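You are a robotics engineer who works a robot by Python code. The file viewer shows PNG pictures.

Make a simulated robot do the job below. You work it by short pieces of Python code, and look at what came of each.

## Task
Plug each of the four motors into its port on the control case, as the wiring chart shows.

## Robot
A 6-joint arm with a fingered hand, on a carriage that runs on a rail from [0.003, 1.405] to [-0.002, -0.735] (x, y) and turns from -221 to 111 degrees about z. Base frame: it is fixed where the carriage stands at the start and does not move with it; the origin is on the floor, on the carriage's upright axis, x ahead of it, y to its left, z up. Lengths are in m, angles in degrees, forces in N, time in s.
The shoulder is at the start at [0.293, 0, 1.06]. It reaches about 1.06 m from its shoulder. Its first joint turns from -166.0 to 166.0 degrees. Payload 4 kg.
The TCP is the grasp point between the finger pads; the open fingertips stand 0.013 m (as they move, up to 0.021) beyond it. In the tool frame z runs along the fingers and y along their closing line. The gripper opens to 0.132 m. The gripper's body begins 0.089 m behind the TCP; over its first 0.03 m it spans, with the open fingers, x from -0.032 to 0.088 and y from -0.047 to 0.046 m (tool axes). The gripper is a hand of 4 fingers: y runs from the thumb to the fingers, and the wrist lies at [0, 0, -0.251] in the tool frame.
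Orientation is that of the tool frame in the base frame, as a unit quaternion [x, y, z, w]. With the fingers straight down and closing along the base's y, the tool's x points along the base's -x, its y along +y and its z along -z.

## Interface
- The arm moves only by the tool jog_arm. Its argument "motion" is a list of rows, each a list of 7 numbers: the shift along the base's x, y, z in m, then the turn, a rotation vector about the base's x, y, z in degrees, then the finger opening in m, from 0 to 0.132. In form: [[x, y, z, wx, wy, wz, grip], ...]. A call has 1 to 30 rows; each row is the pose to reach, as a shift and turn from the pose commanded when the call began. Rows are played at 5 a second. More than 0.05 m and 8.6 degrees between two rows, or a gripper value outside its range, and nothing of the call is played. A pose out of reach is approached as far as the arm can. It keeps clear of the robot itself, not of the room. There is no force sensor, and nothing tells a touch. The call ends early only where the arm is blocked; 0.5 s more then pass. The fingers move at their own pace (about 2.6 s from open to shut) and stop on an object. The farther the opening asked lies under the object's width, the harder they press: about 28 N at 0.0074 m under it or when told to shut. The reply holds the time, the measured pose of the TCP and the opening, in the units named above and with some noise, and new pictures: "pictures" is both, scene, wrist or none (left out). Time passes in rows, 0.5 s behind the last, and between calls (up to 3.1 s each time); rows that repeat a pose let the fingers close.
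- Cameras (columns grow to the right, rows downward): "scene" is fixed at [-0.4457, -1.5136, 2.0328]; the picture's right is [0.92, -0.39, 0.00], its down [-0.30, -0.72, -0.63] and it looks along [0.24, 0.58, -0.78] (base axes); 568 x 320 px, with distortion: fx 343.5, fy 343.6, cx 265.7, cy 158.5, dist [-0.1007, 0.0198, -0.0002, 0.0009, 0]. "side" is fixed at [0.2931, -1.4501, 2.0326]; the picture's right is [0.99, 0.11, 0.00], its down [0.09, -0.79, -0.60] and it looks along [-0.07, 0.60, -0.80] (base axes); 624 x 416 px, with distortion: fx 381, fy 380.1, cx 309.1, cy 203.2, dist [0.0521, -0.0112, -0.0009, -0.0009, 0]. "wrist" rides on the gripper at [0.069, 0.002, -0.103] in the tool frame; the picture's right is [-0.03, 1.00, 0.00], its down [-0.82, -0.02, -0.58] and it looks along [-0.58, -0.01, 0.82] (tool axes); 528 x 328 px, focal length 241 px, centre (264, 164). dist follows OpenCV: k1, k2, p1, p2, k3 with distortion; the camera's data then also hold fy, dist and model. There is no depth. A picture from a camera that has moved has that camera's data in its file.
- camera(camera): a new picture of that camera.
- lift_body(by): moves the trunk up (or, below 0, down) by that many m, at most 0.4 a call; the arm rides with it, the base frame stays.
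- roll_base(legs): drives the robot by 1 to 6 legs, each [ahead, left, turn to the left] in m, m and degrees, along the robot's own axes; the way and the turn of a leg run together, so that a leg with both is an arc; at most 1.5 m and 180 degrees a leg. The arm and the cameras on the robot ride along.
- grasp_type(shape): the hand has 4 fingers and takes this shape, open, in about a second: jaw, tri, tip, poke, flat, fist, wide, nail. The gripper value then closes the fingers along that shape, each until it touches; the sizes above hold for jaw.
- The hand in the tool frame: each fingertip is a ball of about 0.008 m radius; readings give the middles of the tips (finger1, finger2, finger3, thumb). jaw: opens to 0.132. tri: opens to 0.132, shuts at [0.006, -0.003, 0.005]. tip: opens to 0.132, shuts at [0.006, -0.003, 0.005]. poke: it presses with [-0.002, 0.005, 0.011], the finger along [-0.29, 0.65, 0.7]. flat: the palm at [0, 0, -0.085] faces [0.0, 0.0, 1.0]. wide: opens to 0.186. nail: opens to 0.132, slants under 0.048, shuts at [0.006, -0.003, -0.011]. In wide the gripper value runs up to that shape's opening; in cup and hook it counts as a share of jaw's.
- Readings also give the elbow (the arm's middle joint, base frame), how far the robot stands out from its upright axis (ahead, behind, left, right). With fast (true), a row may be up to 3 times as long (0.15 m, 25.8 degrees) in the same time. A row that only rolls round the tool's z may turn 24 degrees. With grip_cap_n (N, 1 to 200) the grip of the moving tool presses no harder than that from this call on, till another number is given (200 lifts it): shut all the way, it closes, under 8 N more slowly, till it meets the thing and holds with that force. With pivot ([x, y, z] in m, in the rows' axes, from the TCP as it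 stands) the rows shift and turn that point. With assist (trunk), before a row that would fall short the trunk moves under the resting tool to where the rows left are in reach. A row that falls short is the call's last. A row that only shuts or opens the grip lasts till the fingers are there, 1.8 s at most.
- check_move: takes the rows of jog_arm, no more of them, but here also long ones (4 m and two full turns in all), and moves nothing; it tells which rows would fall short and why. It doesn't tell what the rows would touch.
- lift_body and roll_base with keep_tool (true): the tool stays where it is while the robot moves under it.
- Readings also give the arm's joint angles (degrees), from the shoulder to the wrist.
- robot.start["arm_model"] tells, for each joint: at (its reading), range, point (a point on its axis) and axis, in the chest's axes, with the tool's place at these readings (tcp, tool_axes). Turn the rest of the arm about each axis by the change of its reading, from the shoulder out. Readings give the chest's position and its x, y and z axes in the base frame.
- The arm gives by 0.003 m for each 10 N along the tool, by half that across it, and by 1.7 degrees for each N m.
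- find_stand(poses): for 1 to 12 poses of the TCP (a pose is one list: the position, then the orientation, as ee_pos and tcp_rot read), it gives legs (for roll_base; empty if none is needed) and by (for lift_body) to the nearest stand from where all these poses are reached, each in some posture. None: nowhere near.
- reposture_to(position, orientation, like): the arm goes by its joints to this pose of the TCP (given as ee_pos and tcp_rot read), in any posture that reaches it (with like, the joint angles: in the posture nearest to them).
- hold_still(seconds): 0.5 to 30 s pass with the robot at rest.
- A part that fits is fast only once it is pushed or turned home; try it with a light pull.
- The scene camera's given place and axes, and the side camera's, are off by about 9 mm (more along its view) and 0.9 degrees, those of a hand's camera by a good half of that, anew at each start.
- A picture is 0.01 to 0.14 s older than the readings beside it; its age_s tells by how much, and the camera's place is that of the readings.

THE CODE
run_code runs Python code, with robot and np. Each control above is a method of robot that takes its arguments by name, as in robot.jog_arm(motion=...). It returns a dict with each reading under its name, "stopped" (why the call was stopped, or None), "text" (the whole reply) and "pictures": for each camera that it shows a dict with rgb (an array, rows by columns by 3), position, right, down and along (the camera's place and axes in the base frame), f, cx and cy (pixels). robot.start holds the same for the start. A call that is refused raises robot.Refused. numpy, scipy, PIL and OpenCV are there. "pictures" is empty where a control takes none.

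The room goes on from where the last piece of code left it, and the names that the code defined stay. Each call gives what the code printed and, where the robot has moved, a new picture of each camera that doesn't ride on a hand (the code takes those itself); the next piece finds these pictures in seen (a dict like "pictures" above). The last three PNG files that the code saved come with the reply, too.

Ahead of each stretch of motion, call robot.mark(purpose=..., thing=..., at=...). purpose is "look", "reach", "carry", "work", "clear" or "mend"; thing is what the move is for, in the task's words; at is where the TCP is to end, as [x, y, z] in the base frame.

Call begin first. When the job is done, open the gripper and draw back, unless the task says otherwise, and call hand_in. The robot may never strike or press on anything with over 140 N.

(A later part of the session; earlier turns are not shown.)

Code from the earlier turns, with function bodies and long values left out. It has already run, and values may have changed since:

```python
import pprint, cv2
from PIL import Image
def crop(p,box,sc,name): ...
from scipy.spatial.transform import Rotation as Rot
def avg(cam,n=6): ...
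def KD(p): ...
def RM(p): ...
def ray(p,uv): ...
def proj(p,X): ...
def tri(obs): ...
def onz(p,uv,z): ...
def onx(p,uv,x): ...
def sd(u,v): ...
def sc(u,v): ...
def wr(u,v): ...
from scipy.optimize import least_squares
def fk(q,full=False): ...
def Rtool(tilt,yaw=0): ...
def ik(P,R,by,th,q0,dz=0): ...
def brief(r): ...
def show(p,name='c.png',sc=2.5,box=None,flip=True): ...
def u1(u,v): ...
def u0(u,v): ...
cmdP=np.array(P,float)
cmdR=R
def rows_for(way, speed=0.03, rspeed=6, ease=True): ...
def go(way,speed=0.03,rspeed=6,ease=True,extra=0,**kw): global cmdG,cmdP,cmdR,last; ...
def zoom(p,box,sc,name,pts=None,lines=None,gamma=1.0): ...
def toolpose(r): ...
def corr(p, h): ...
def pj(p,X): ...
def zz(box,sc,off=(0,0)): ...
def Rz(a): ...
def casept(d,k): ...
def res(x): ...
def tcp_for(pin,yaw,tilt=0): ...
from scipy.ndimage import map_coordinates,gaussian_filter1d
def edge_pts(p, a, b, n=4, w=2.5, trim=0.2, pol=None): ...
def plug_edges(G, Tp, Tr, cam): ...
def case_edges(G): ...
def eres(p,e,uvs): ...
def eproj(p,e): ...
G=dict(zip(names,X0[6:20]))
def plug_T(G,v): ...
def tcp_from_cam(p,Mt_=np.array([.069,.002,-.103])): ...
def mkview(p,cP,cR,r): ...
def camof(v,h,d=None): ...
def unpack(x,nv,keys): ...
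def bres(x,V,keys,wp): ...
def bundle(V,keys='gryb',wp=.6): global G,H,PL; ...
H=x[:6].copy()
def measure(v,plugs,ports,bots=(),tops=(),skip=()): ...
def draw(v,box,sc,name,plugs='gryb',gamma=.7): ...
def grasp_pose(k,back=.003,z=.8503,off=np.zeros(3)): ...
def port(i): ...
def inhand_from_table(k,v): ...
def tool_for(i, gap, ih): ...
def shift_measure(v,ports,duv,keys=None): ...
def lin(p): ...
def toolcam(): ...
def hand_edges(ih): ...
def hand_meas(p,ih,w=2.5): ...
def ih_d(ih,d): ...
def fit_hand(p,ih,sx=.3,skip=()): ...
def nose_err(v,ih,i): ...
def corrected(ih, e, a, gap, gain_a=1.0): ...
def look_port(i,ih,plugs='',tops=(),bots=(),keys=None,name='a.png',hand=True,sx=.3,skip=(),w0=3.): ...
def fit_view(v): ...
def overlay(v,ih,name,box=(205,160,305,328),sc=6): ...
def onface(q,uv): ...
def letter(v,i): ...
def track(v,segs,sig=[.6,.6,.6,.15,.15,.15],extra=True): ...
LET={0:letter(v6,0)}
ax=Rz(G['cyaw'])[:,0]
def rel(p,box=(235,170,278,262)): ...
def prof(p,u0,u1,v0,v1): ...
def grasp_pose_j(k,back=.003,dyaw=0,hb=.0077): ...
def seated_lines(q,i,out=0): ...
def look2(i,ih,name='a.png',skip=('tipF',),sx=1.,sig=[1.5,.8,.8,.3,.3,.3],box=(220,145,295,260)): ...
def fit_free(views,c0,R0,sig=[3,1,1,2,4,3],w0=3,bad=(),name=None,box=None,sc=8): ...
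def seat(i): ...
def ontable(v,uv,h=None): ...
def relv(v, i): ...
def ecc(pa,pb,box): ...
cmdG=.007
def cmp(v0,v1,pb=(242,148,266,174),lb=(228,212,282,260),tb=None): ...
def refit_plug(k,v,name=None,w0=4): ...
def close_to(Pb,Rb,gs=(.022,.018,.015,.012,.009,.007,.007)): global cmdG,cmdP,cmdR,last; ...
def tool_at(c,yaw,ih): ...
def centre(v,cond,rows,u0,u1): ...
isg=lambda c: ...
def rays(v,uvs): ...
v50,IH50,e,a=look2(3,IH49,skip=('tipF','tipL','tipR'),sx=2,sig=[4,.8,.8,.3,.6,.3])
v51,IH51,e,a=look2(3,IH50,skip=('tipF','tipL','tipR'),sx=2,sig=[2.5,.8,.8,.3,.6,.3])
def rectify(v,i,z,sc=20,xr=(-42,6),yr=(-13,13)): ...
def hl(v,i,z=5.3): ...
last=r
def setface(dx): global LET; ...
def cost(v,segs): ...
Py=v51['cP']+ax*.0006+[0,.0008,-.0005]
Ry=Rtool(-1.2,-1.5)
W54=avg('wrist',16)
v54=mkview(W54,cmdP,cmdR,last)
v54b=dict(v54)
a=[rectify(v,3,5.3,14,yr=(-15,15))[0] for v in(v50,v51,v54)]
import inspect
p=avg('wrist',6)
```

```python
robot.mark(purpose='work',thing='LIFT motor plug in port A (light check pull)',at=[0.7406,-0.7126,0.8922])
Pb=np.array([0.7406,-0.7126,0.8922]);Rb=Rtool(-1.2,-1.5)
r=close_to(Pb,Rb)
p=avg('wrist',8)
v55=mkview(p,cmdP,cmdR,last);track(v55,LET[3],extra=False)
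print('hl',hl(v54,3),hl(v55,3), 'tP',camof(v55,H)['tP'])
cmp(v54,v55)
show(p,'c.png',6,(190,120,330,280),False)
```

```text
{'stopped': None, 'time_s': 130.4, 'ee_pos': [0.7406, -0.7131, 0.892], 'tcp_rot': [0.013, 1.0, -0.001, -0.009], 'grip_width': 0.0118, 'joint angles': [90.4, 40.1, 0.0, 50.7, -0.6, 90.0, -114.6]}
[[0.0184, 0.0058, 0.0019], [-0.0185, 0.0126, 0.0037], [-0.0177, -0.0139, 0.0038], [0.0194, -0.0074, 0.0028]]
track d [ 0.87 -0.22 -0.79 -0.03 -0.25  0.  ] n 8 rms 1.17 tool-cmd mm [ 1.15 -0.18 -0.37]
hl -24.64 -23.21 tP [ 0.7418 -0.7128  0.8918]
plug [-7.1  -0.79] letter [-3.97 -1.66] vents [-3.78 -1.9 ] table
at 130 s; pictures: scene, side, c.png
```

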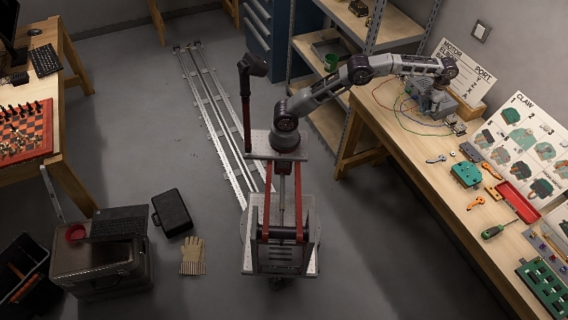

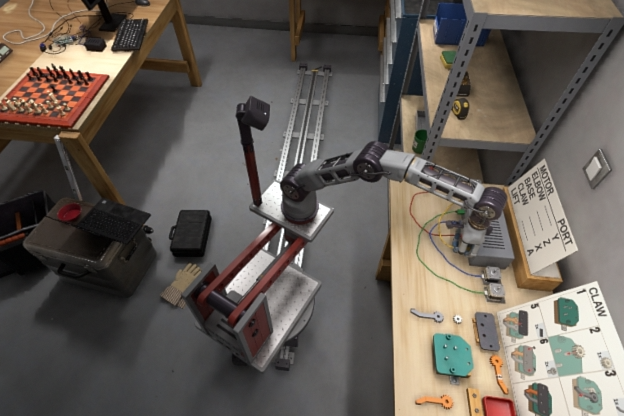

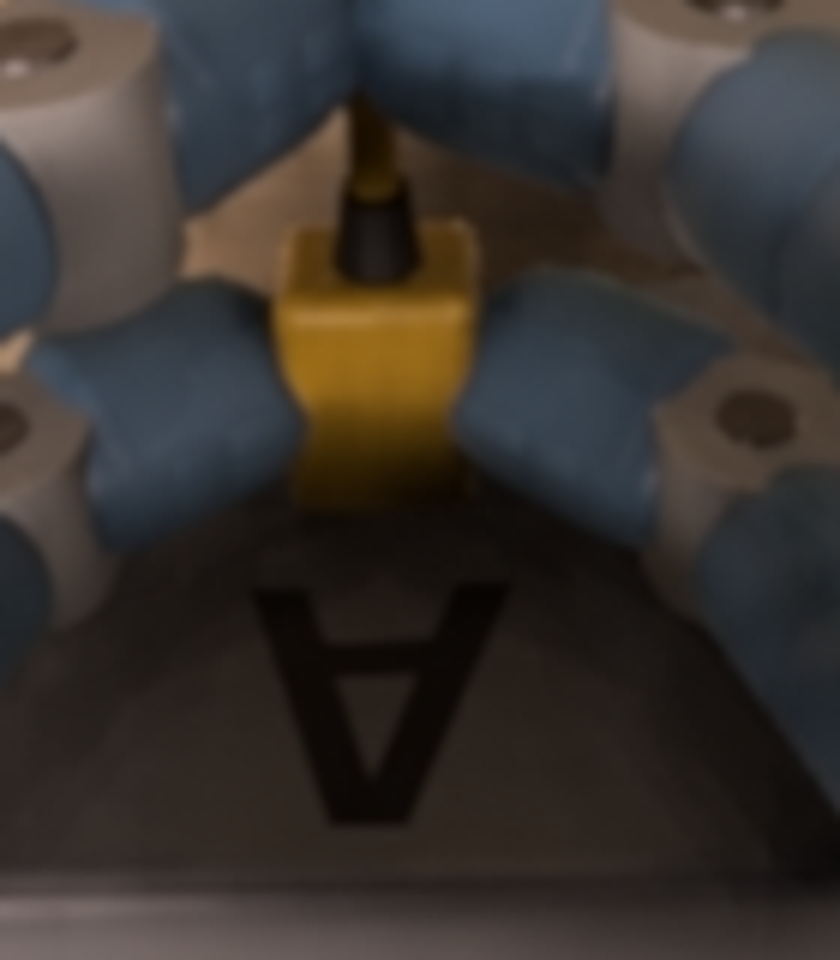

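```python
P0=cmdP.copy()
r=go([(P0-ax*0.0025,cmdR,0.007)],speed=0.0012,extra=1)
p=avg('wrist',8)
v56=mkview(p,cmdP,cmdR,last);track(v56,LET[3],extra=False)
print('hl',hl(v55,3),hl(v56,3), 'tP',camof(v56,H)['tP'])
cmp(v55,v56)
print('finger',ecc(v55['img'],v56['img'],(275,165,325,205)),ecc(v55['img'],v56['img'],(170,175,232,215)))
a=Image.fromarray(v55['img']['rgb']).crop((215,130,295,275)).resize((640,1160),Image.BICUBIC)
b=Image.fromarray(v56['img']['rgb']).crop((215,130,295,275)).resize((640,1160),Image.BICUBIC)
im=Image.new('RGB',(1280,1160));im.paste(a,(0,0));im.paste(b,(640,0))
im=Image.fromarray((255*(np.array(im)/255.)**0.65).astype(np.uint8));im.save('c.png')
```

```text
4 rows; stopped None t 131.7 pos [0.74, -0.7126, 0.8915] err mm [ 1.9 -0.  -0.7] rot err [-0.13 -0.17  0.01] grip 0.0102 q [90.5, 39.9, 0.0, 51.1, -0.5, 89.8, -114.7]
 tips [[0.0177, 0.0073, 0.0032], [-0.0185, 0.0126, 0.0037], [-0.0186, -0.0139, 0.0049], [0.0194, -0.0074, 0.0028]]
track d [ 0.83 -0.15 -0.02 -0.03 -0.02 -0.  ] n 8 rms 1.08 tool-cmd mm [2.04 0.06 0.08]
hl -23.21 -25.07 tP [ 0.7401 -0.7125  0.8923]
plug [ 0.07 -0.16] letter [-0.25  1.29] vents [-0.26  1.36] table 
finger [-0.08 -0.23] [ 0.24 -0.23]
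at 132 s; pictures: scene, side, c.png
```

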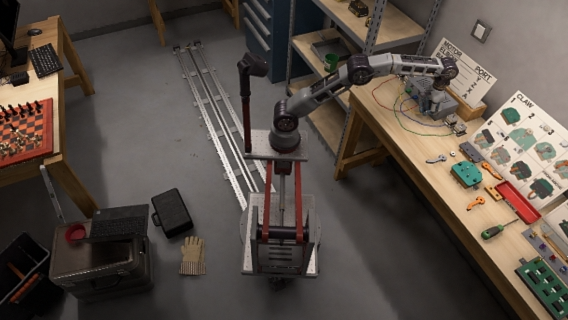

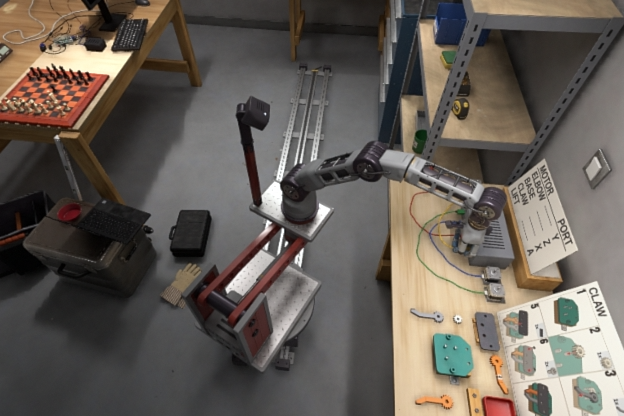

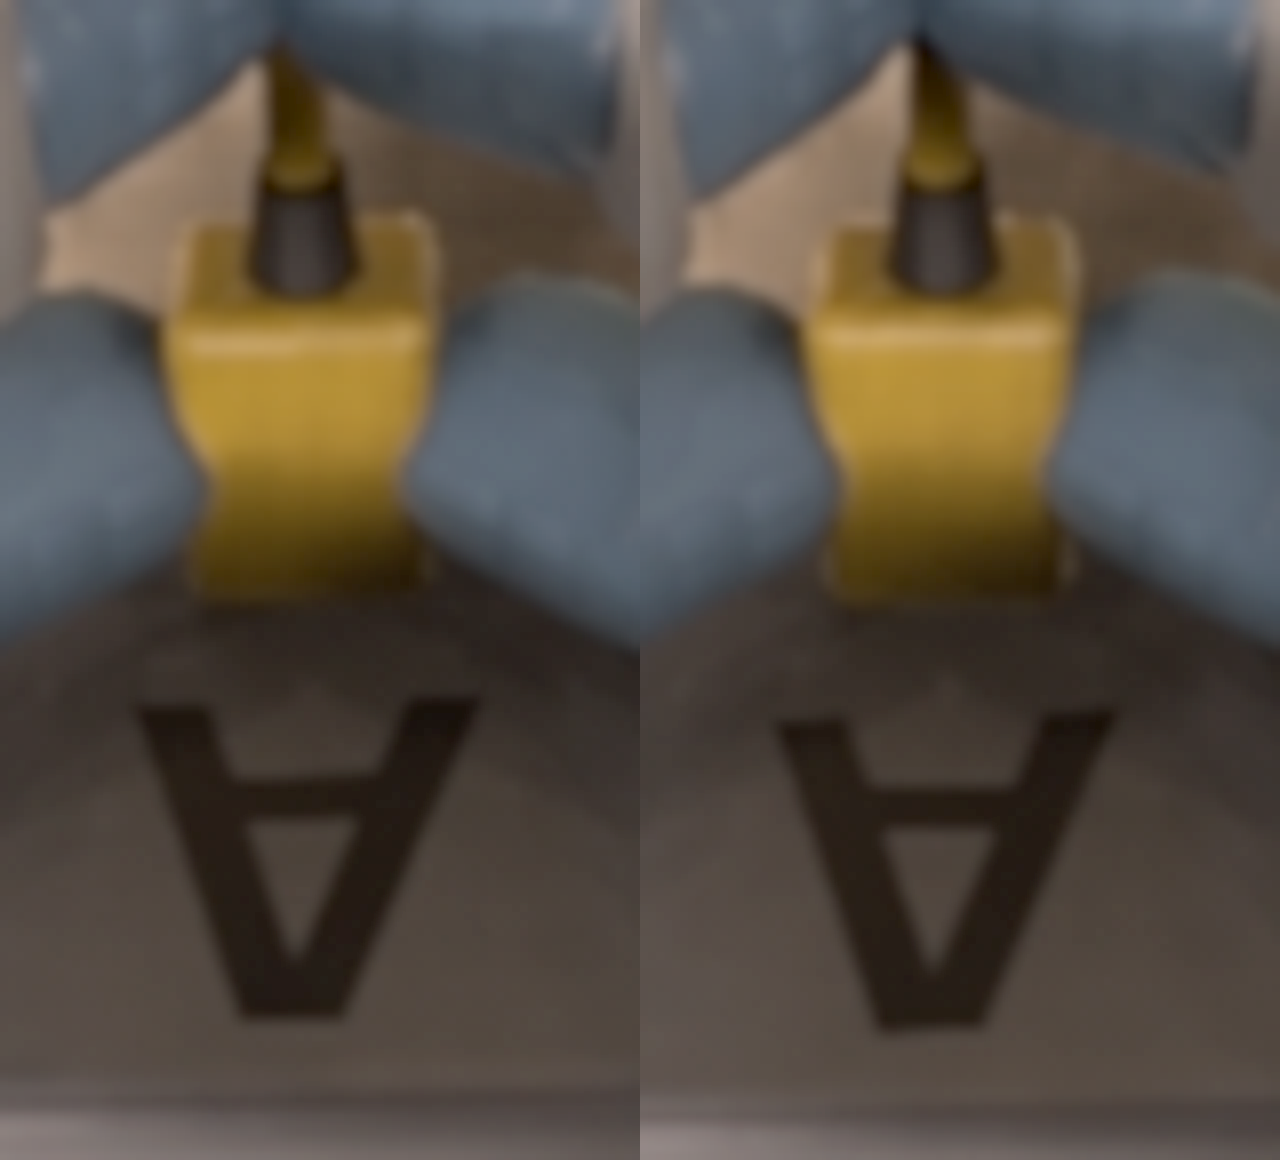

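```python
print(G)
for nm,v in [('v50',v50),('v51',v51),('v54',v54),('v55',v55),('v56',v56)]:
    q=camof(v,H);print(nm,np.round(v['cP'],4),'tP',np.round(q['tP'],4),'hl',hl(v,3),'d',np.round(v['d'],2))
ims=[Image.fromarray(v['img']['rgb']).resize((1056,656),Image.BICUBIC) for v in (v55,v56)]
im=Image.new('RGB',(1056,1312));im.paste(ims[0],(0,0));im.paste(ims[1],(0,656));im.save('c.png')
ims=[Image.fromarray(v['img']['rgb']).crop((225,135,285,275)).resize((360,840),Image.BICUBIC) for v in (v50,v51,v54,v55,v56)]
im=Image.new('RGB',(1800,840))
for k,a in enumerate(ims): im.paste(a,(360*k,0))
Image.fromarray((255*(np.array(im)/255.)**0.6).astype(np.uint8)).save('d.png')
```

```text
{'zt': np.float64(850.6831570445856), 'L': np.float64(25.08879603238353), 'W': np.float64(15.892504396421911), 'H': np.float64(11.951601811332038), 'tl': np.float64(8.96796072005557), 'tw': np.float64(10.761273680179846), 'th': np.float64(4.817785635364576), 'cx': np.float64(775.9908610259554), 'cy': np.float64(-632.6551088669036), 'cyaw': np.float64(-0.40697845074970906), 'pitch': np.float64(55.08152482558893), 'pz': np.float64(32.459084192599285), 'cw': np.float64(246.97731312806047), 'ch': np.float64(74.47645965038252), 'rr': np.float64(1.020298451722953), 'pw': np.float64(11.602530122356226), 'ph': np.float64(5.262879198117614)}
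v50 [ 0.7458 -0.7147  0.8927] tP [ 0.742  -0.7155  0.8925] hl -24.0 d [-1.23 -0.56 -0.08 -0.21 -0.69  0.27]
v51 [ 0.74   -0.7146  0.8927] tP [ 0.7408 -0.7152  0.8928] hl -23.93 d [ 0.22 -0.73 -0.11 -0.14 -0.56  0.1 ]
v54 [ 0.7406 -0.7138  0.8922] tP [ 0.74   -0.7147  0.8919] hl -24.64 d [-0.24 -0.74  0.08 -0.09 -0.07  0.01]
v55 [ 0.7406 -0.7126  0.8922] tP [ 0.7418 -0.7128  0.8918] hl -23.21 d [ 0.87 -0.22 -0.79 -0.03 -0.25  0.  ]
v56 [ 0.7381 -0.7126  0.8922] tP [ 0.7401 -0.7125  0.8923] hl -25.07 d [ 0.83 -0.15 -0.02 -0.03 -0.02 -0.  ]
at 132 s; pictures: c.png, d.png
```

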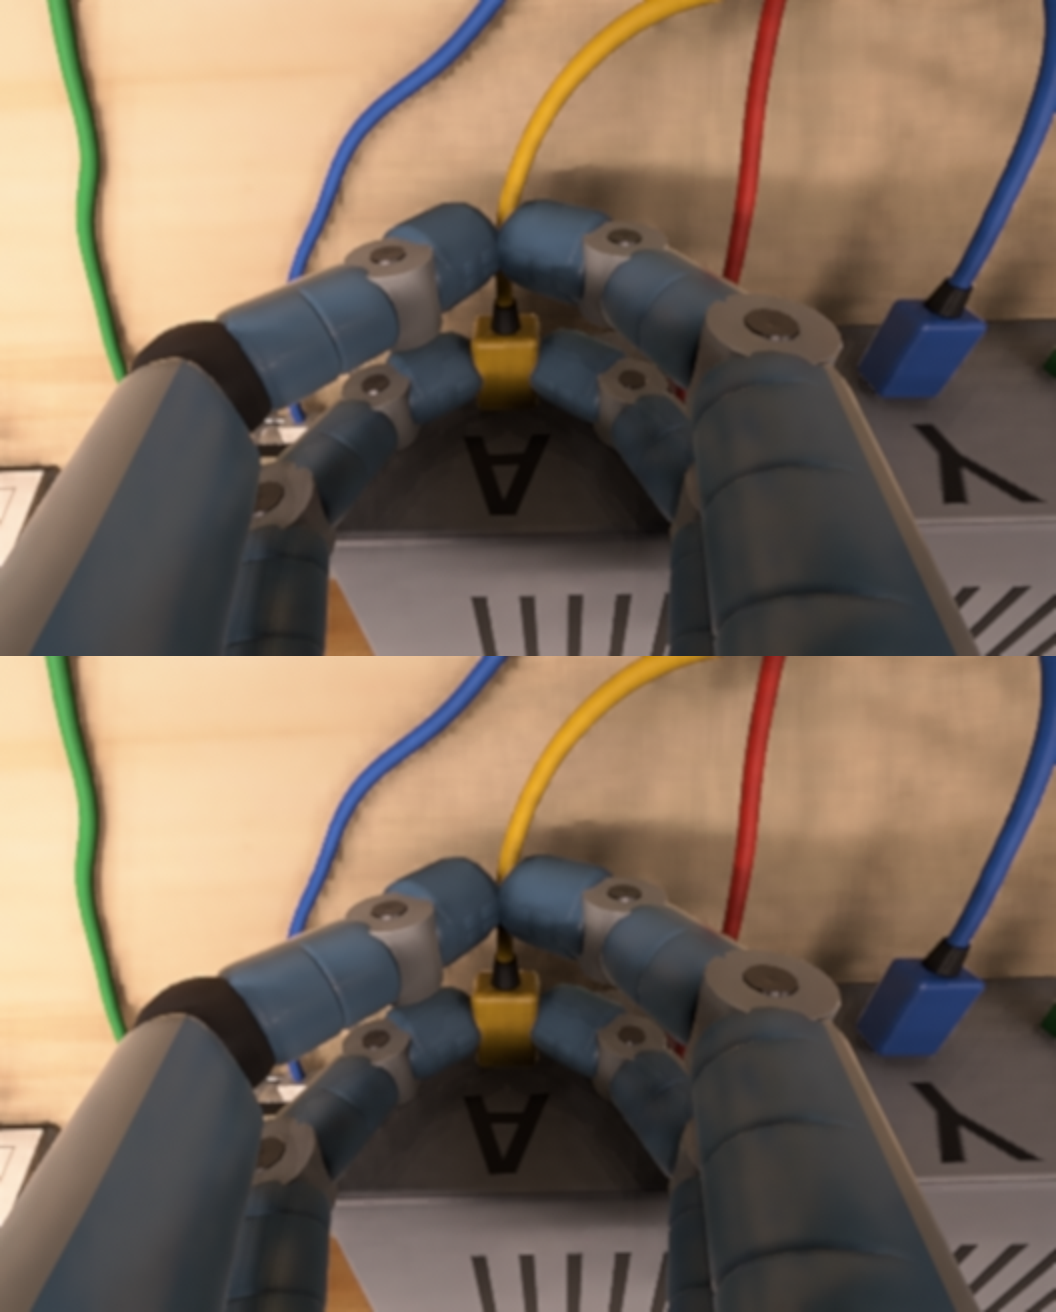

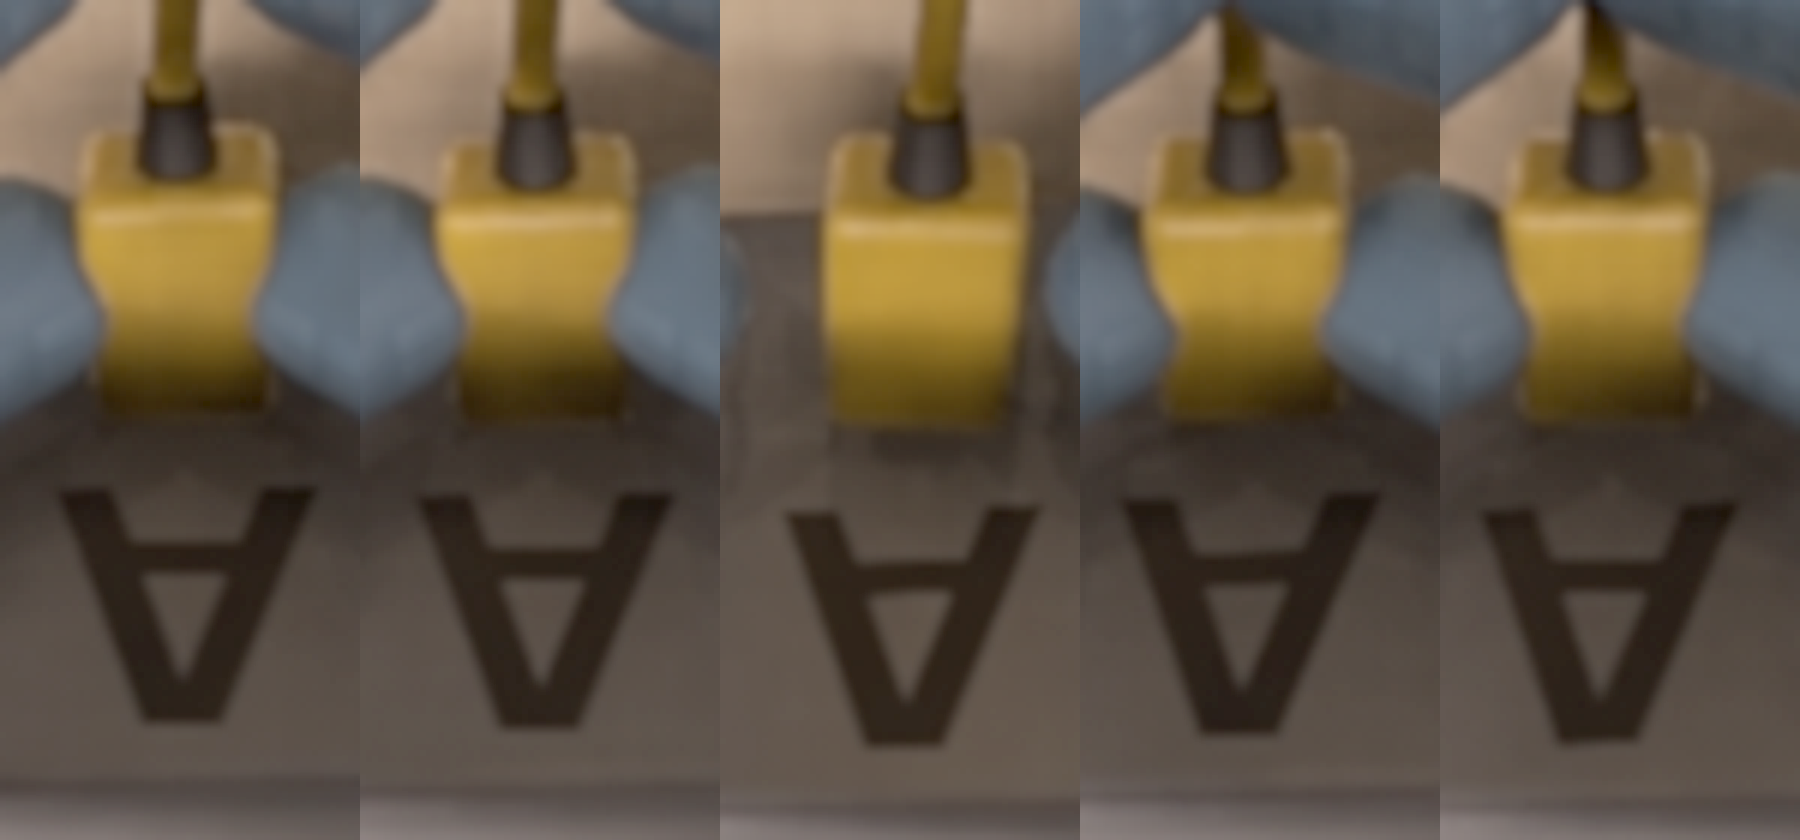

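```python
def backp(q,uv,n,d0):
    uv=np.asarray(uv,float);r=q['along']+((uv[...,0]-q['cx'])/q['f'])[...,None]*q['right']+((uv[...,1]-q['cy'])/q['f'])[...,None]*q['down']
    t=(d0-q['position']@n)/(r@n);return q['position']+r*t[...,None]
ez=np.array([0,0,1.])
def planes(kind):
    if kind=='face': return ax,ax@port(3)
    if kind=='top': return ez,(G['zt']+G['ch'])*1e-3
    if kind=='table': return ez,G['zt']*1e-3
    return ez,kind
def prep(p):
    a=p['rgb'].astype(np.float32).mean(2);return cv2.GaussianBlur(np.log(a+8),(0,0),.8)
def relmove(va,vb,patches,verbose=True):
    qa=camof(va,H);A=prep(va['img']);B=prep(vb['img']);D=[]
    for (x0,y0,x1,y1),kind in patches:
        yy,xx=np.mgrid[y0:y1,x0:x1];X=backp(qa,np.stack([xx,yy],-1).reshape(-1,2),*planes(kind))
        x_=(xx-xx.mean()).ravel()/20;y_=(yy-yy.mean()).ravel()/20
        D.append((X,A[y0:y1,x0:x1].ravel(),np.c_[np.ones(len(X)),x_,y_,x_*y_,x_*x_,y_*y_]))
    vv=dict(P=qa['tP'],R=qa['tR'],d=np.zeros(6))
    def f(d):
        q=camof(vv,H,d);o=[]
        for X,T,M0 in D:
            uv=pj(q,X);b=map_coordinates(B,[uv[:,1],uv[:,0]],order=1,mode='nearest');M=np.c_[b,M0]
            o.append((M@np.linalg.lstsq(M,T,rcond=None)[0]-T)/.02)
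        return np.concatenate(o)
    qb=camof(vb,H);d0=np.r_[(qb['tP']-qa['tP'])*1e3,np.degrees(Rot.from_matrix(qb['tR']@qa['tR'].T).as_rotvec())]
    jac=lambda d:np.stack([(f(d+e)-f(d-e))/(2*e.sum()) for e in np.diag([.1,.1,.1,.03,.03,.03])],1)
    r=least_squares(f,d0,jac=jac,loss='soft_l1',max_nfev=30)
    sd=np.sqrt(np.diag(np.linalg.inv(r.jac.T@r.jac)))*3
    if verbose: print('move mm/deg',np.round(r.x,2),'sd',np.round(sd,2),'rms',np.round(np.sqrt(np.mean(r.fun**2)),2))
    return camof(vv,H,r.x),r.x
PA=[((228,212,282,262),'face'),((455,206,524,256),'face'),((228,292,325,324),'top'),((492,290,524,324),'top'),((15,5,62,150),0.854),((160,5,240,90),0.854),((360,5,400,125),0.858),((438,146,496,200),0.889),((2,228,22,262),'table')]
res={}
for a,b,n in [(v55,v56,'55>56'),(v54,v55,'54>55'),(v50,v51,'50>51')]:
    print(n,'cmd',np.round((b['cP']-a['cP'])*1e3,2));qb,d=relmove(a,b,PA);qa=camof(a,H)
    for nm,box,X in [('rear',(242,148,266,178),port(3)-ax*.026+ez*.003),('front',(240,198,266,210),port(3)+ez*.006)]:
        exp=pj(qb,X[None])[0]-pj(qa,X[None])[0];m=ecc(a['img'],b['img'],box);print('  ',nm,'expected if fixed',np.round(exp,2),'measured',m,'diff px',np.round(m-exp,2))
```

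```text
55>56 cmd [-2.5   0.02  0.  ]
move mm/deg [-0.81  0.24 -0.27  0.09 -0.08 -0.02] sd [0.01 0.01 0.   0.   0.01 0.  ] rms 1.06
   rear expected if fixed [-0.38  1.6 ] measured [ 0.07 -0.21] diff px [ 0.45 -1.81]
   front expected if fixed [-0.32  1.34] measured [-0.82  0.13] diff px [-0.5  -1.21]
54>55 cmd [0.03 1.21 0.04]
move mm/deg [ 0.54  2.07  0.69  0.04  0.15 -0.08] sd [0.01 0.01 0.01 0.01 0.01 0.01] rms 3.18
   rear expected if fixed [-4.01 -1.43] measured [-7.06 -0.83] diff px [-3.05  0.6 ]
   front expected if fixed [-3.59 -1.31] measured [ 4.38 -8.82] diff px [ 7.97 -7.51]
50>51 cmd [-5.8   0.04  0.  ]
move mm/deg [-0.98  0.19  0.03 -0.06 -0.26  0.01] sd [0.01 0.01 0.   0.   0.01 0.  ] rms 1.1
   rear expected if fixed [-0.3   1.44] measured [-0.17  1.5 ] diff px [0.13 0.06]
   front expected if fixed [-0.29  1.  ] measured [0.49 0.31] diff px [ 0.78 -0.69]
at 132 s; pictures: none, as the robot has not moved
```

```python
r=go([(cmdP-ax*0.002,cmdR,0.007)],speed=0.001,extra=1)
def view(i,n=10):
    p=avg('wrist',n);v=mkview(p,cmdP,cmdR,last);track(v,LET[i],extra=False);return v
def rel(a,b,i=3,PA=PA,rb=(242,148,266,178)):
    print('cmd',np.round((b['cP']-a['cP'])*1e3,2),end=' ');qb,d=relmove(a,b,PA);qa=camof(a,H)
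    X=port(i)-ax*.026+ez*.003
    exp=pj(qb,X[None])[0]-pj(qa,X[None])[0];m=ecc(a['img'],b['img'],rb);print('   plug rear: expected if fixed',np.round(exp,2),'measured',m,'diff px',np.round(m-exp,2))
def strip(vs,box=(225,135,285,275),sc=6,name='d.png',g=.6):
    w,h=(box[2]-box[0])*sc,(box[3]-box[1])*sc;im=Image.new('RGB',(w*len(vs),h))
    for k,v in enumerate(vs): im.paste(Image.fromarray(v['img']['rgb']).crop(box).resize((w,h),Image.BICUBIC),(w*k,0))
    Image.fromarray((255*(np.array(im)/255.)**g).astype(np.uint8)).save(name)
v57=view(3);rel(v56,v57);strip([v51,v55,v56,v57])
```

```text
4 rows; stopped None t 133.0 pos [0.7381, -0.7126, 0.8912] err mm [ 2. -0. -1.] rot err [-0.02 -0.28  0.13] grip 0.0081 q [90.6, 39.7, 0.0, 51.5, -0.4, 89.6, -114.8]
 tips [[0.0181, 0.0067, 0.0042], [-0.0178, 0.014, 0.0051], [-0.0186, -0.0139, 0.0049], [0.0187, -0.0078, 0.0042]]
track d [ 1.17 -0.51  0.44 -0.02 -0.02 -0.04] n 8 rms 1.01 tool-cmd mm [ 2.53 -0.56  0.64]
cmd [-2.    0.01  0.  ] move mm/deg [-1.29 -0.65  0.38  0.04 -0.08  0.06] sd [0.01 0.01 0.01 0.   0.01 0.01] rms 1.18
   plug rear: expected if fixed [1.44 1.5 ] measured [ 0.38 -0.92] diff px [-1.06 -2.42]
at 133 s; pictures: scene, side, d.png
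```

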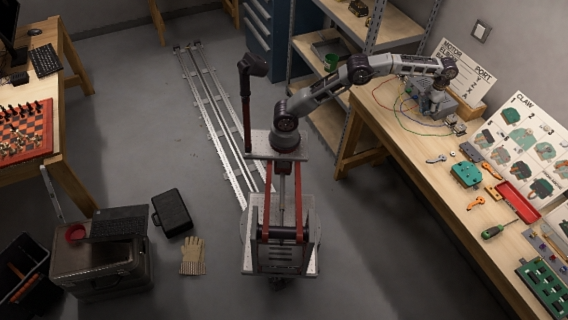

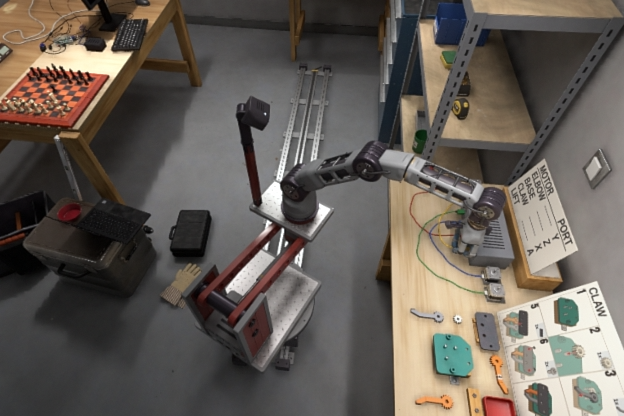

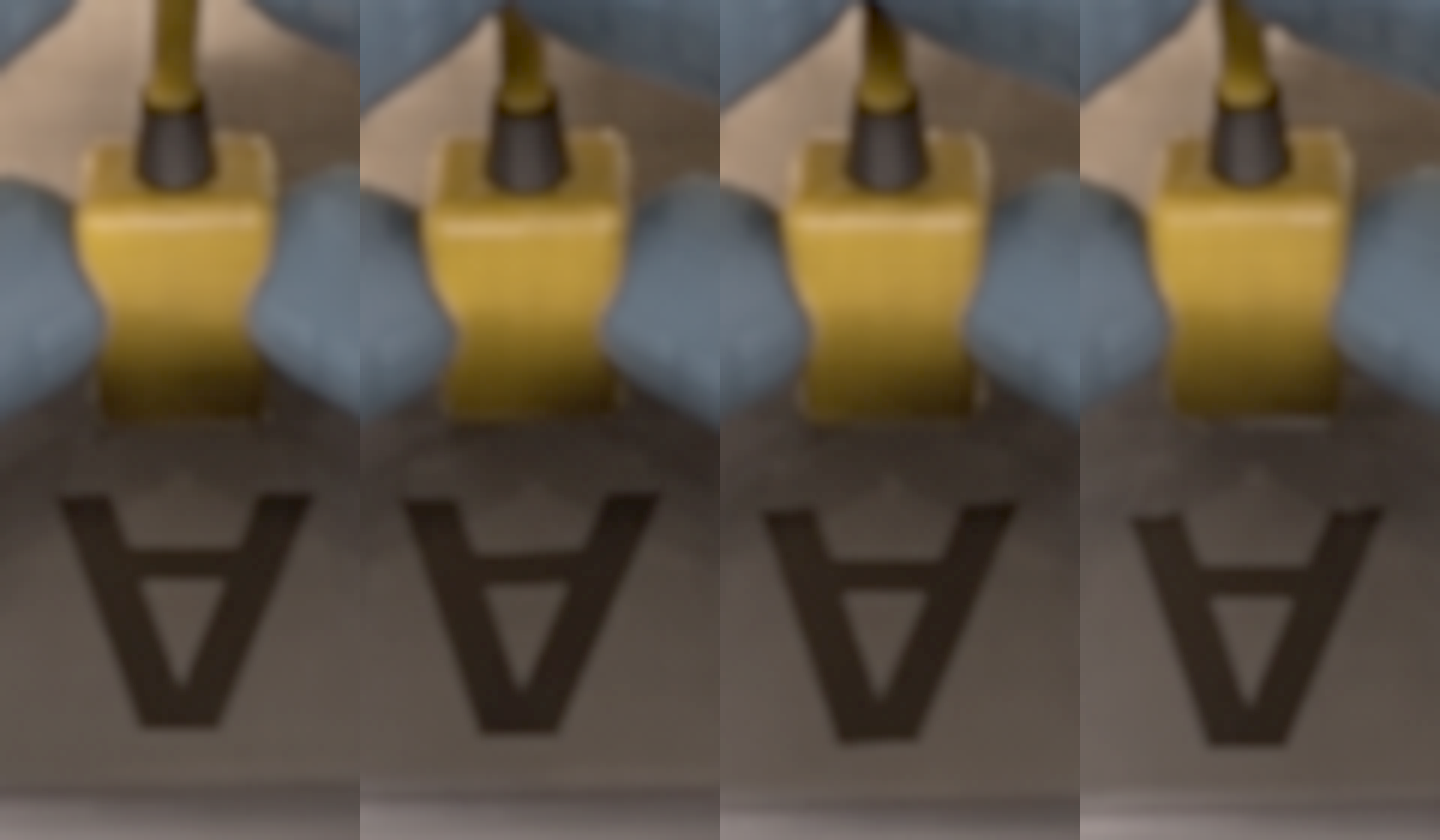

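```python
import re
names=sorted([k for k in globals() if re.fullmatch(r'v\d+[a-z]?',k) and isinstance(globals()[k],dict) and 'cP' in globals()[k]],key=lambda s:(int(re.findall(r'\d+',s)[0]),s))
prev=None
for k in names:
    v=globals()[k];q=camof(v,H);t,Rt=tcp_from_cam(v['img'])
    print(k,'cmd',np.round(v['cP']*1e3,1),'track-cmd',np.round((q['tP']-v['cP'])*1e3,1),'cam-cmd',np.round((t-v['cP'])*1e3,1),'rot',np.round(np.degrees((Rot.from_matrix(q['tR'])*v['cR'].inv()).as_rotvec()),2))
print('fingers 56>57',ecc(v56['img'],v57['img'],(275,165,325,205)),ecc(v56['img'],v57['img'],(170,175,232,215)))
print('fingers 50>51',ecc(v50['img'],v51['img'],(275,165,325,205)),ecc(v50['img'],v51['img'],(170,175,232,215)))
ims=[Image.fromarray(v['img']['rgb']).crop((130,70,390,270)).resize((780,600),Image.BICUBIC) for v in (v50,v51,v55,v57)]
im=Image.new('RGB',(1560,1200))
for k,a in enumerate(ims): im.paste(a,(780*(k%2),600*(k//2)))
im.save('c.png')
```

```text
v2 cmd [ 725. -632.  975.] track-cmd [ 0.9 -0.8  1.1] cam-cmd [ 1.3 -1.5  0.7] rot [-0.11  0.99 -0.25]
v5 cmd [ 703.7 -672.5  849.6] track-cmd [-0.3  0.2  0.5] cam-cmd [-0.2  0.3  1.8] rot [ 0.03 -0.02 -0.05]
v6 cmd [ 725.9 -548.4  876.8] track-cmd [0.  0.9 0.3] cam-cmd [-0.4  1.3  1.4] rot [ 0.02 -0.17  0.1 ]
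v7 cmd [ 731.4 -549.8  876.9] track-cmd [-0.6  0.3  1. ] cam-cmd [0.3 0.7 1.8] rot [-0.06  0.09  0.13]
v8 cmd [ 737.  -549.2  876.4] track-cmd [-0.9  0.1  0.9] cam-cmd [-1.1  0.3  1.6] rot [-0.02  0.02  0.8 ]
v9 cmd [ 745.5 -549.2  876.4] track-cmd [-3.6  0.4  1.6] cam-cmd [-4.2  0.7  2.3] rot [-0.02  0.19  0.11]
v10 cmd [ 741.2 -549.2  876.4] track-cmd [0.7 0.3 1.3] cam-cmd [0.  0.5 1.6] rot [-0.03 -0.4   0.12]
v11 cmd [ 712. -578.  922.] track-cmd [-0.3 -0.7  0.6] cam-cmd [ 0.  -1.1  0.8] rot [-0.06  0.2   0.16]
v11n cmd [ 712. -578.  922.] track-cmd [-3.2 -0.8  1.8] cam-cmd [ 0.  -1.1  0.8] rot [-0.23 -0.27  0.4 ]
v12 cmd [ 703.1 -587.4  897. ] track-cmd [-0.   0.5  1.6] cam-cmd [0.  0.7 2.1] rot [-0.04  0.32 -0.03]
v13 cmd [ 703.1 -587.7  879. ] track-cmd [-0.5  0.3  1. ] cam-cmd [-0.6  0.3  2. ] rot [0.   0.44 0.07]
v14 cmd [ 703.1 -590.   863.3] track-cmd [ 0.5 -0.5  0.9] cam-cmd [-0.9 -0.2  1.8] rot [ 0.08 -0.01 -0.01]
v15 cmd [ 703.2 -586.8  863.3] track-cmd [-0.2  0.2  1.2] cam-cmd [-0.3  0.8  2.1] rot [-0.07 -0.02  0.08]
v16 cmd [ 725.9 -659.4  893.5] track-cmd [ 0.6 -0.5 -0. ] cam-cmd [ 0.6 -0.6  0. ] rot [ 0.02 -0.11  0.06]
v17 cmd [ 731.5 -658.9  893.4] track-cmd [0.2 0.5 0.8] cam-cmd [-0.2 -0.1  1.3] rot [ 0.07  0.02 -0.04]
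v18 cmd [ 732.5 -660.   892.7] track-cmd [-0.2  0.3  0.3] cam-cmd [0.1 1.  0.9] rot [ 0.09  0.03 -0.06]
v19 cmd [ 737.3 -659.7  892.5] track-cmd [-1.   0.7  0.4] cam-cmd [-2.   0.5  2.9] rot [ 0.05  0.19 -0.11]
v20 cmd [ 746.1 -660.1  892.5] track-cmd [-3.2  0.8  1. ] cam-cmd [-3.3  0.5  1.6] rot [ 0.21  0.55 -0.12]
v21 cmd [ 747.6 -660.1  892.5] track-cmd [-3.8  0.6  1.3] cam-cmd [-4.2  1.2  3.1] rot [-0.01  0.2  -0.14]
v22 cmd [ 743.4 -660.1  892.5] track-cmd [-0.5  0.6  1.3] cam-cmd [-1.1  1.7  2.3] rot [ 0.03 -0.07 -0.06]
v23 cmd [ 749.2 -660.1  892.5] track-cmd [-5.5  0.3  1.9] cam-cmd [-6.3 -0.8  3.1] rot [-0.01  0.64  0.17]
v24 cmd [ 742.8 -660.1  892.5] track-cmd [-0.3  0.5  1.4] cam-cmd [-0.8  0.5  2.5] rot [ 0.09  0.01 -0.02]
v25 cmd [ 741.6 -660.1  892.5] track-cmd [0.5 0.4 1.4] cam-cmd [-0.2  1.6  1. ] rot [ 0.02  0.   -0.08]
v26 cmd [ 740.  -550.8  904.9] track-cmd [-1.7  0.2  2. ] cam-cmd [-1.9  0.   2.3] rot [-0.31  0.09  0.15]
v27 cmd [ 739.8 -552.2  884.8] track-cmd [0.4 0.1 1.2] cam-cmd [0.1 0.6 1.6] rot [-0.19  0.06 -0.  ]
v28 cmd [ 744.  -549.8  887.9] track-cmd [-1.8 -0.   0.7] cam-cmd [-3.  -0.2  1.2] rot [-0.15 -0.08  0.14]
v29 cmd [ 748.5 -549.9  887.9] track-cmd [-2.9  0.5  0.7] cam-cmd [-4.2  0.9  1.7] rot [-0.15 -0.06  0.28]
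v30 cmd [ 750.5 -549.9  887.9] track-cmd [-3.1  0.5  0.4] cam-cmd [-3.5  1.2  1.7] rot [-0.18 -0.02  0.24]
v31 cmd [ 745.7 -549.8  887.9] track-cmd [0.2 0.5 0.7] cam-cmd [-0.2 -0.3  1.4] rot [-0.19 -0.35  0.16]
v32 cmd [ 685.5 -703.9  895. ] track-cmd [ 0.   0.8 -0.5] cam-cmd [ 0.7  2.3 -0.5] rot [ 0.13 -0.15  0.09]
v33 cmd [ 683.7 -707.3  862.7] track-cmd [-0.3  0.4  1.2] cam-cmd [-1.2  0.9  2.7] rot [ 0.18 -0.17  0.04]
v34 cmd [ 684.4 -703.9  862.4] track-cmd [-0.7  0.4  0.7] cam-cmd [-1.   0.6  2.1] rot [-0.2  -0.13  0.12]
v35 cmd [ 725.3 -603.9  889.9] track-cmd [0.6 0.2 0.8] cam-cmd [0.7 0.9 1. ] rot [ 0.07 -0.11 -0.16]
v36 cmd [ 731.1 -604.4  890.7] track-cmd [ 0.3 -0.3  1.1] cam-cmd [ 0.2 -0.8  1.8] rot [-0.17  0.16 -0.07]
v37 cmd [ 731.6 -604.2  890.6] track-cmd [-0.2  0.5  0.8] cam-cmd [-1.2  1.5  1.3] rot [-0.1  0.1  0. ]
v38 cmd [ 732.3 -604.5  888.4] track-cmd [-0.1  0.5  1.5] cam-cmd [-0.8  1.4  3.1] rot [-0.09  0.06  0.02]
v39 cmd [ 732.3 -604.6  890.8] track-cmd [-0.4 -0.2  0.5] cam-cmd [-0.4 -0.4  1.7] rot [-0.05 -0.08  0.1 ]
v40 cmd [ 735.3 -604.6  891.6] track-cmd [-0.7  0.1  0.2] cam-cmd [-2.4  1.2  0.7] rot [-0.15  0.17 -0.04]
v41 cmd [ 746.5 -604.7  891.9] track-cmd [-3.6 -0.5  1.5] cam-cmd [-5.4 -0.5  3.6] rot [-0.12  0.92  0.27]
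v42 cmd [ 740.7 -604.7  891.9] track-cmd [ 1.3 -0.2  0.9] cam-cmd [0.  0.9 2.2] rot [-0.26 -0.12  0.01]
v43 cmd [ 670.4 -525.9  893. ] track-cmd [ 0.1  0.3 -0. ] cam-cmd [0.2 0.5 0. ] rot [-0.09 -0.04 -0.08]
v44 cmd [ 669.  -523.9  862.7] track-cmd [0.1 0.8 1.1] cam-cmd [0.4 1.5 2.1] rot [-0.13 -0.03 -0.03]
v45 cmd [ 668.4 -525.   862.4] track-cmd [-0.4 -0.1  1.1] cam-cmd [-0.8  0.8  2.9] rot [-0.09 -0.06 -0.04]
v46 cmd [ 724.1 -714.4  891.6] track-cmd [0.1 0.7 0.4] cam-cmd [-0.1  0.7  0.5] rot [0.13 0.15 0.03]
v47 cmd [ 730.  -714.7  892.3] track-cmd [ 0.8 -0.1  0.6] cam-cmd [-0.6  0.6  2.6] rot [ 0.16 -0.01 -0.17]
v48 cmd [ 729.8 -714.7  892.2] track-cmd [0.6 0.  0.4] cam-cmd [ 0.3 -0.1  1.7] rot [ 0.21  0.05 -0.03]
v49 cmd [ 734.8 -714.7  892.2] track-cmd [-1.   0.  -0.2] cam-cmd [-0.   0.7  1.9] rot [ 0.27  0.15 -0.11]
v50 cmd [ 745.8 -714.7  892.7] track-cmd [-3.8 -0.8 -0.1] cam-cmd [-3.5  0.2  1.2] rot [-0.12 -0.54  0.2 ]
v51 cmd [ 740.  -714.6  892.7] track-cmd [ 0.9 -0.6  0.1] cam-cmd [1.3 0.4 1.4] rot [-0.06 -0.56  0.06]
v52 cmd [ 725. -632.  975.] track-cmd [ 0.8 -0.9  1. ] cam-cmd [ 1.3 -1.5  0.6] rot [-0.08  0.88 -0.2 ]
v53 cmd [ 725. -632.  975.] track-cmd [ 0.8 -0.9  1. ] cam-cmd [ 1.3 -1.5  0.7] rot [-0.09  0.9  -0.2 ]
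v53n cmd [ 725. -632.  975.] track-cmd [-2.6 -0.4  2.3] cam-cmd [ 1.3 -1.5  0.7] rot [-0.26  0.43 -0.22]
v54 cmd [ 740.6 -713.8  892.2] track-cmd [-0.5 -0.9 -0.2] cam-cmd [-0.6  0.4  0.5] rot [-0.2  -0.17  0.03]
v54b cmd [ 740.6 -713.8  892.2] track-cmd [-0.7 -0.7 -0.2] cam-cmd [-0.6  0.4  0.5] rot [-0.19 -0.43 -0.18]
v55 cmd [ 740.6 -712.6  892.2] track-cmd [ 1.2 -0.2 -0.4] cam-cmd [1.  0.6 1.7] rot [-0.15 -0.33 -0.03]
v56 cmd [ 738.1 -712.6  892.2] track-cmd [2.  0.1 0.1] cam-cmd [2.3 0.7 1. ] rot [-0.09 -0.09 -0.02]
v57 cmd [ 736.1 -712.6  892.2] track-cmd [ 2.5 -0.6  0.6] cam-cmd [ 2.8 -0.1  1.7] rot [-0.04 -0.15  0.02]
fingers 56>57 [ 0.34 -0.5 ] [ 0.68 -0.86]
fingers 50>51 [-0.23  0.04] [-0.03 -0.01]
at 133 s; pictures: c.png
```

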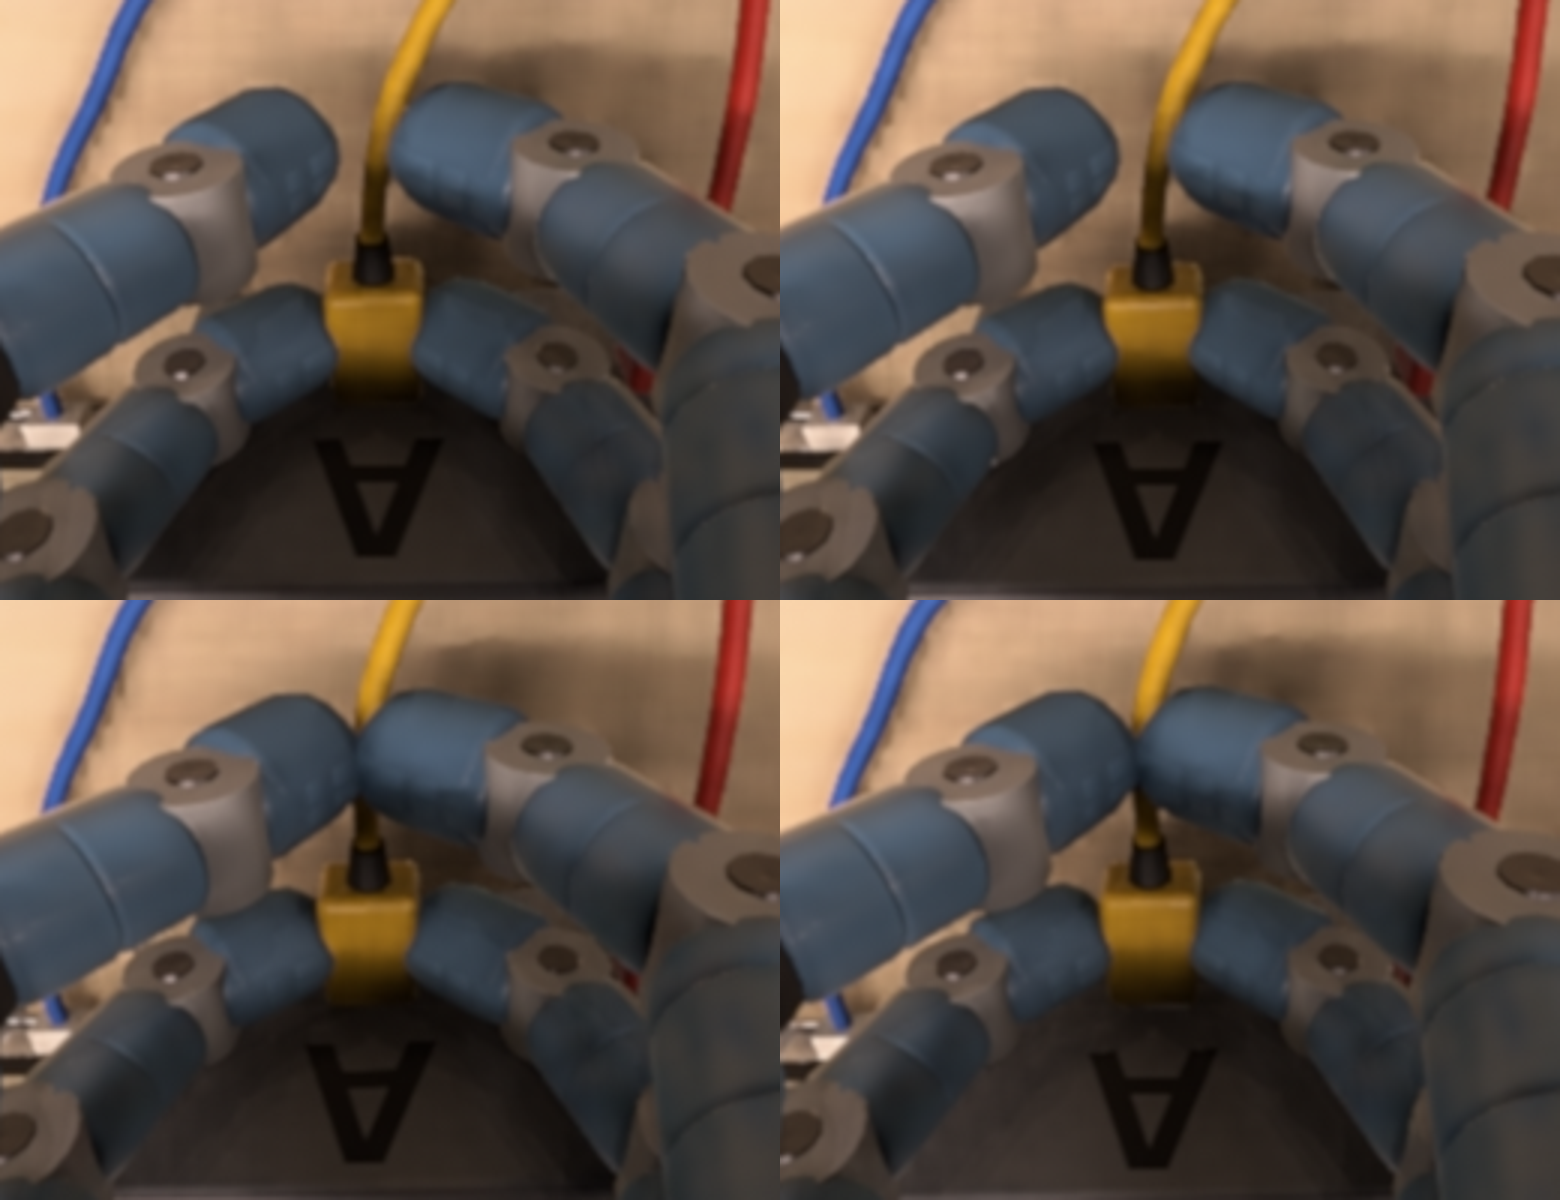

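```python
robot.mark(purpose='mend',thing='LIFT motor plug: draw clear of port A and press home again',at=[0.729,-0.7135,0.8922])
r=go([(cmdP-ax*0.0025+np.array([0,-0.0005,0]),cmdR,0.007)],speed=0.0015,extra=1)
v58=view(3);rel(v57,v58);strip([v51,v56,v57,v58])
```

```text
4 rows; stopped None t 134.3 pos [0.733, -0.7129, 0.8922] err mm [-0.6  0.2  0. ] rot err [0.1  0.06 0.01] grip 0.0071 q [90.8, 39.1, 0.0, 52.6, -0.6, 89.4, -114.9]
 tips [[0.0179, 0.0112, 0.0051], [-0.0177, 0.0135, 0.0054], [-0.0183, -0.0154, 0.0063], [0.0182, -0.0114, 0.0052]]
track d [ 0.76 -0.52 -0.36 -0.03 -0.09 -0.04] n 8 rms 0.85 tool-cmd mm [ 0.48 -0.27  0.09]
cmd [-2.5  -0.48  0.  ] move mm/deg [-4.91 -0.24 -0.22  0.07  0.35 -0.01] sd [0.01 0.01 0.01 0.   0.01 0.01] rms 1.96
   plug rear: expected if fixed [1.11 7.82] measured [1.85 4.91] diff px [ 0.74 -2.91]
at 134 s; pictures: scene, side, d.png
```

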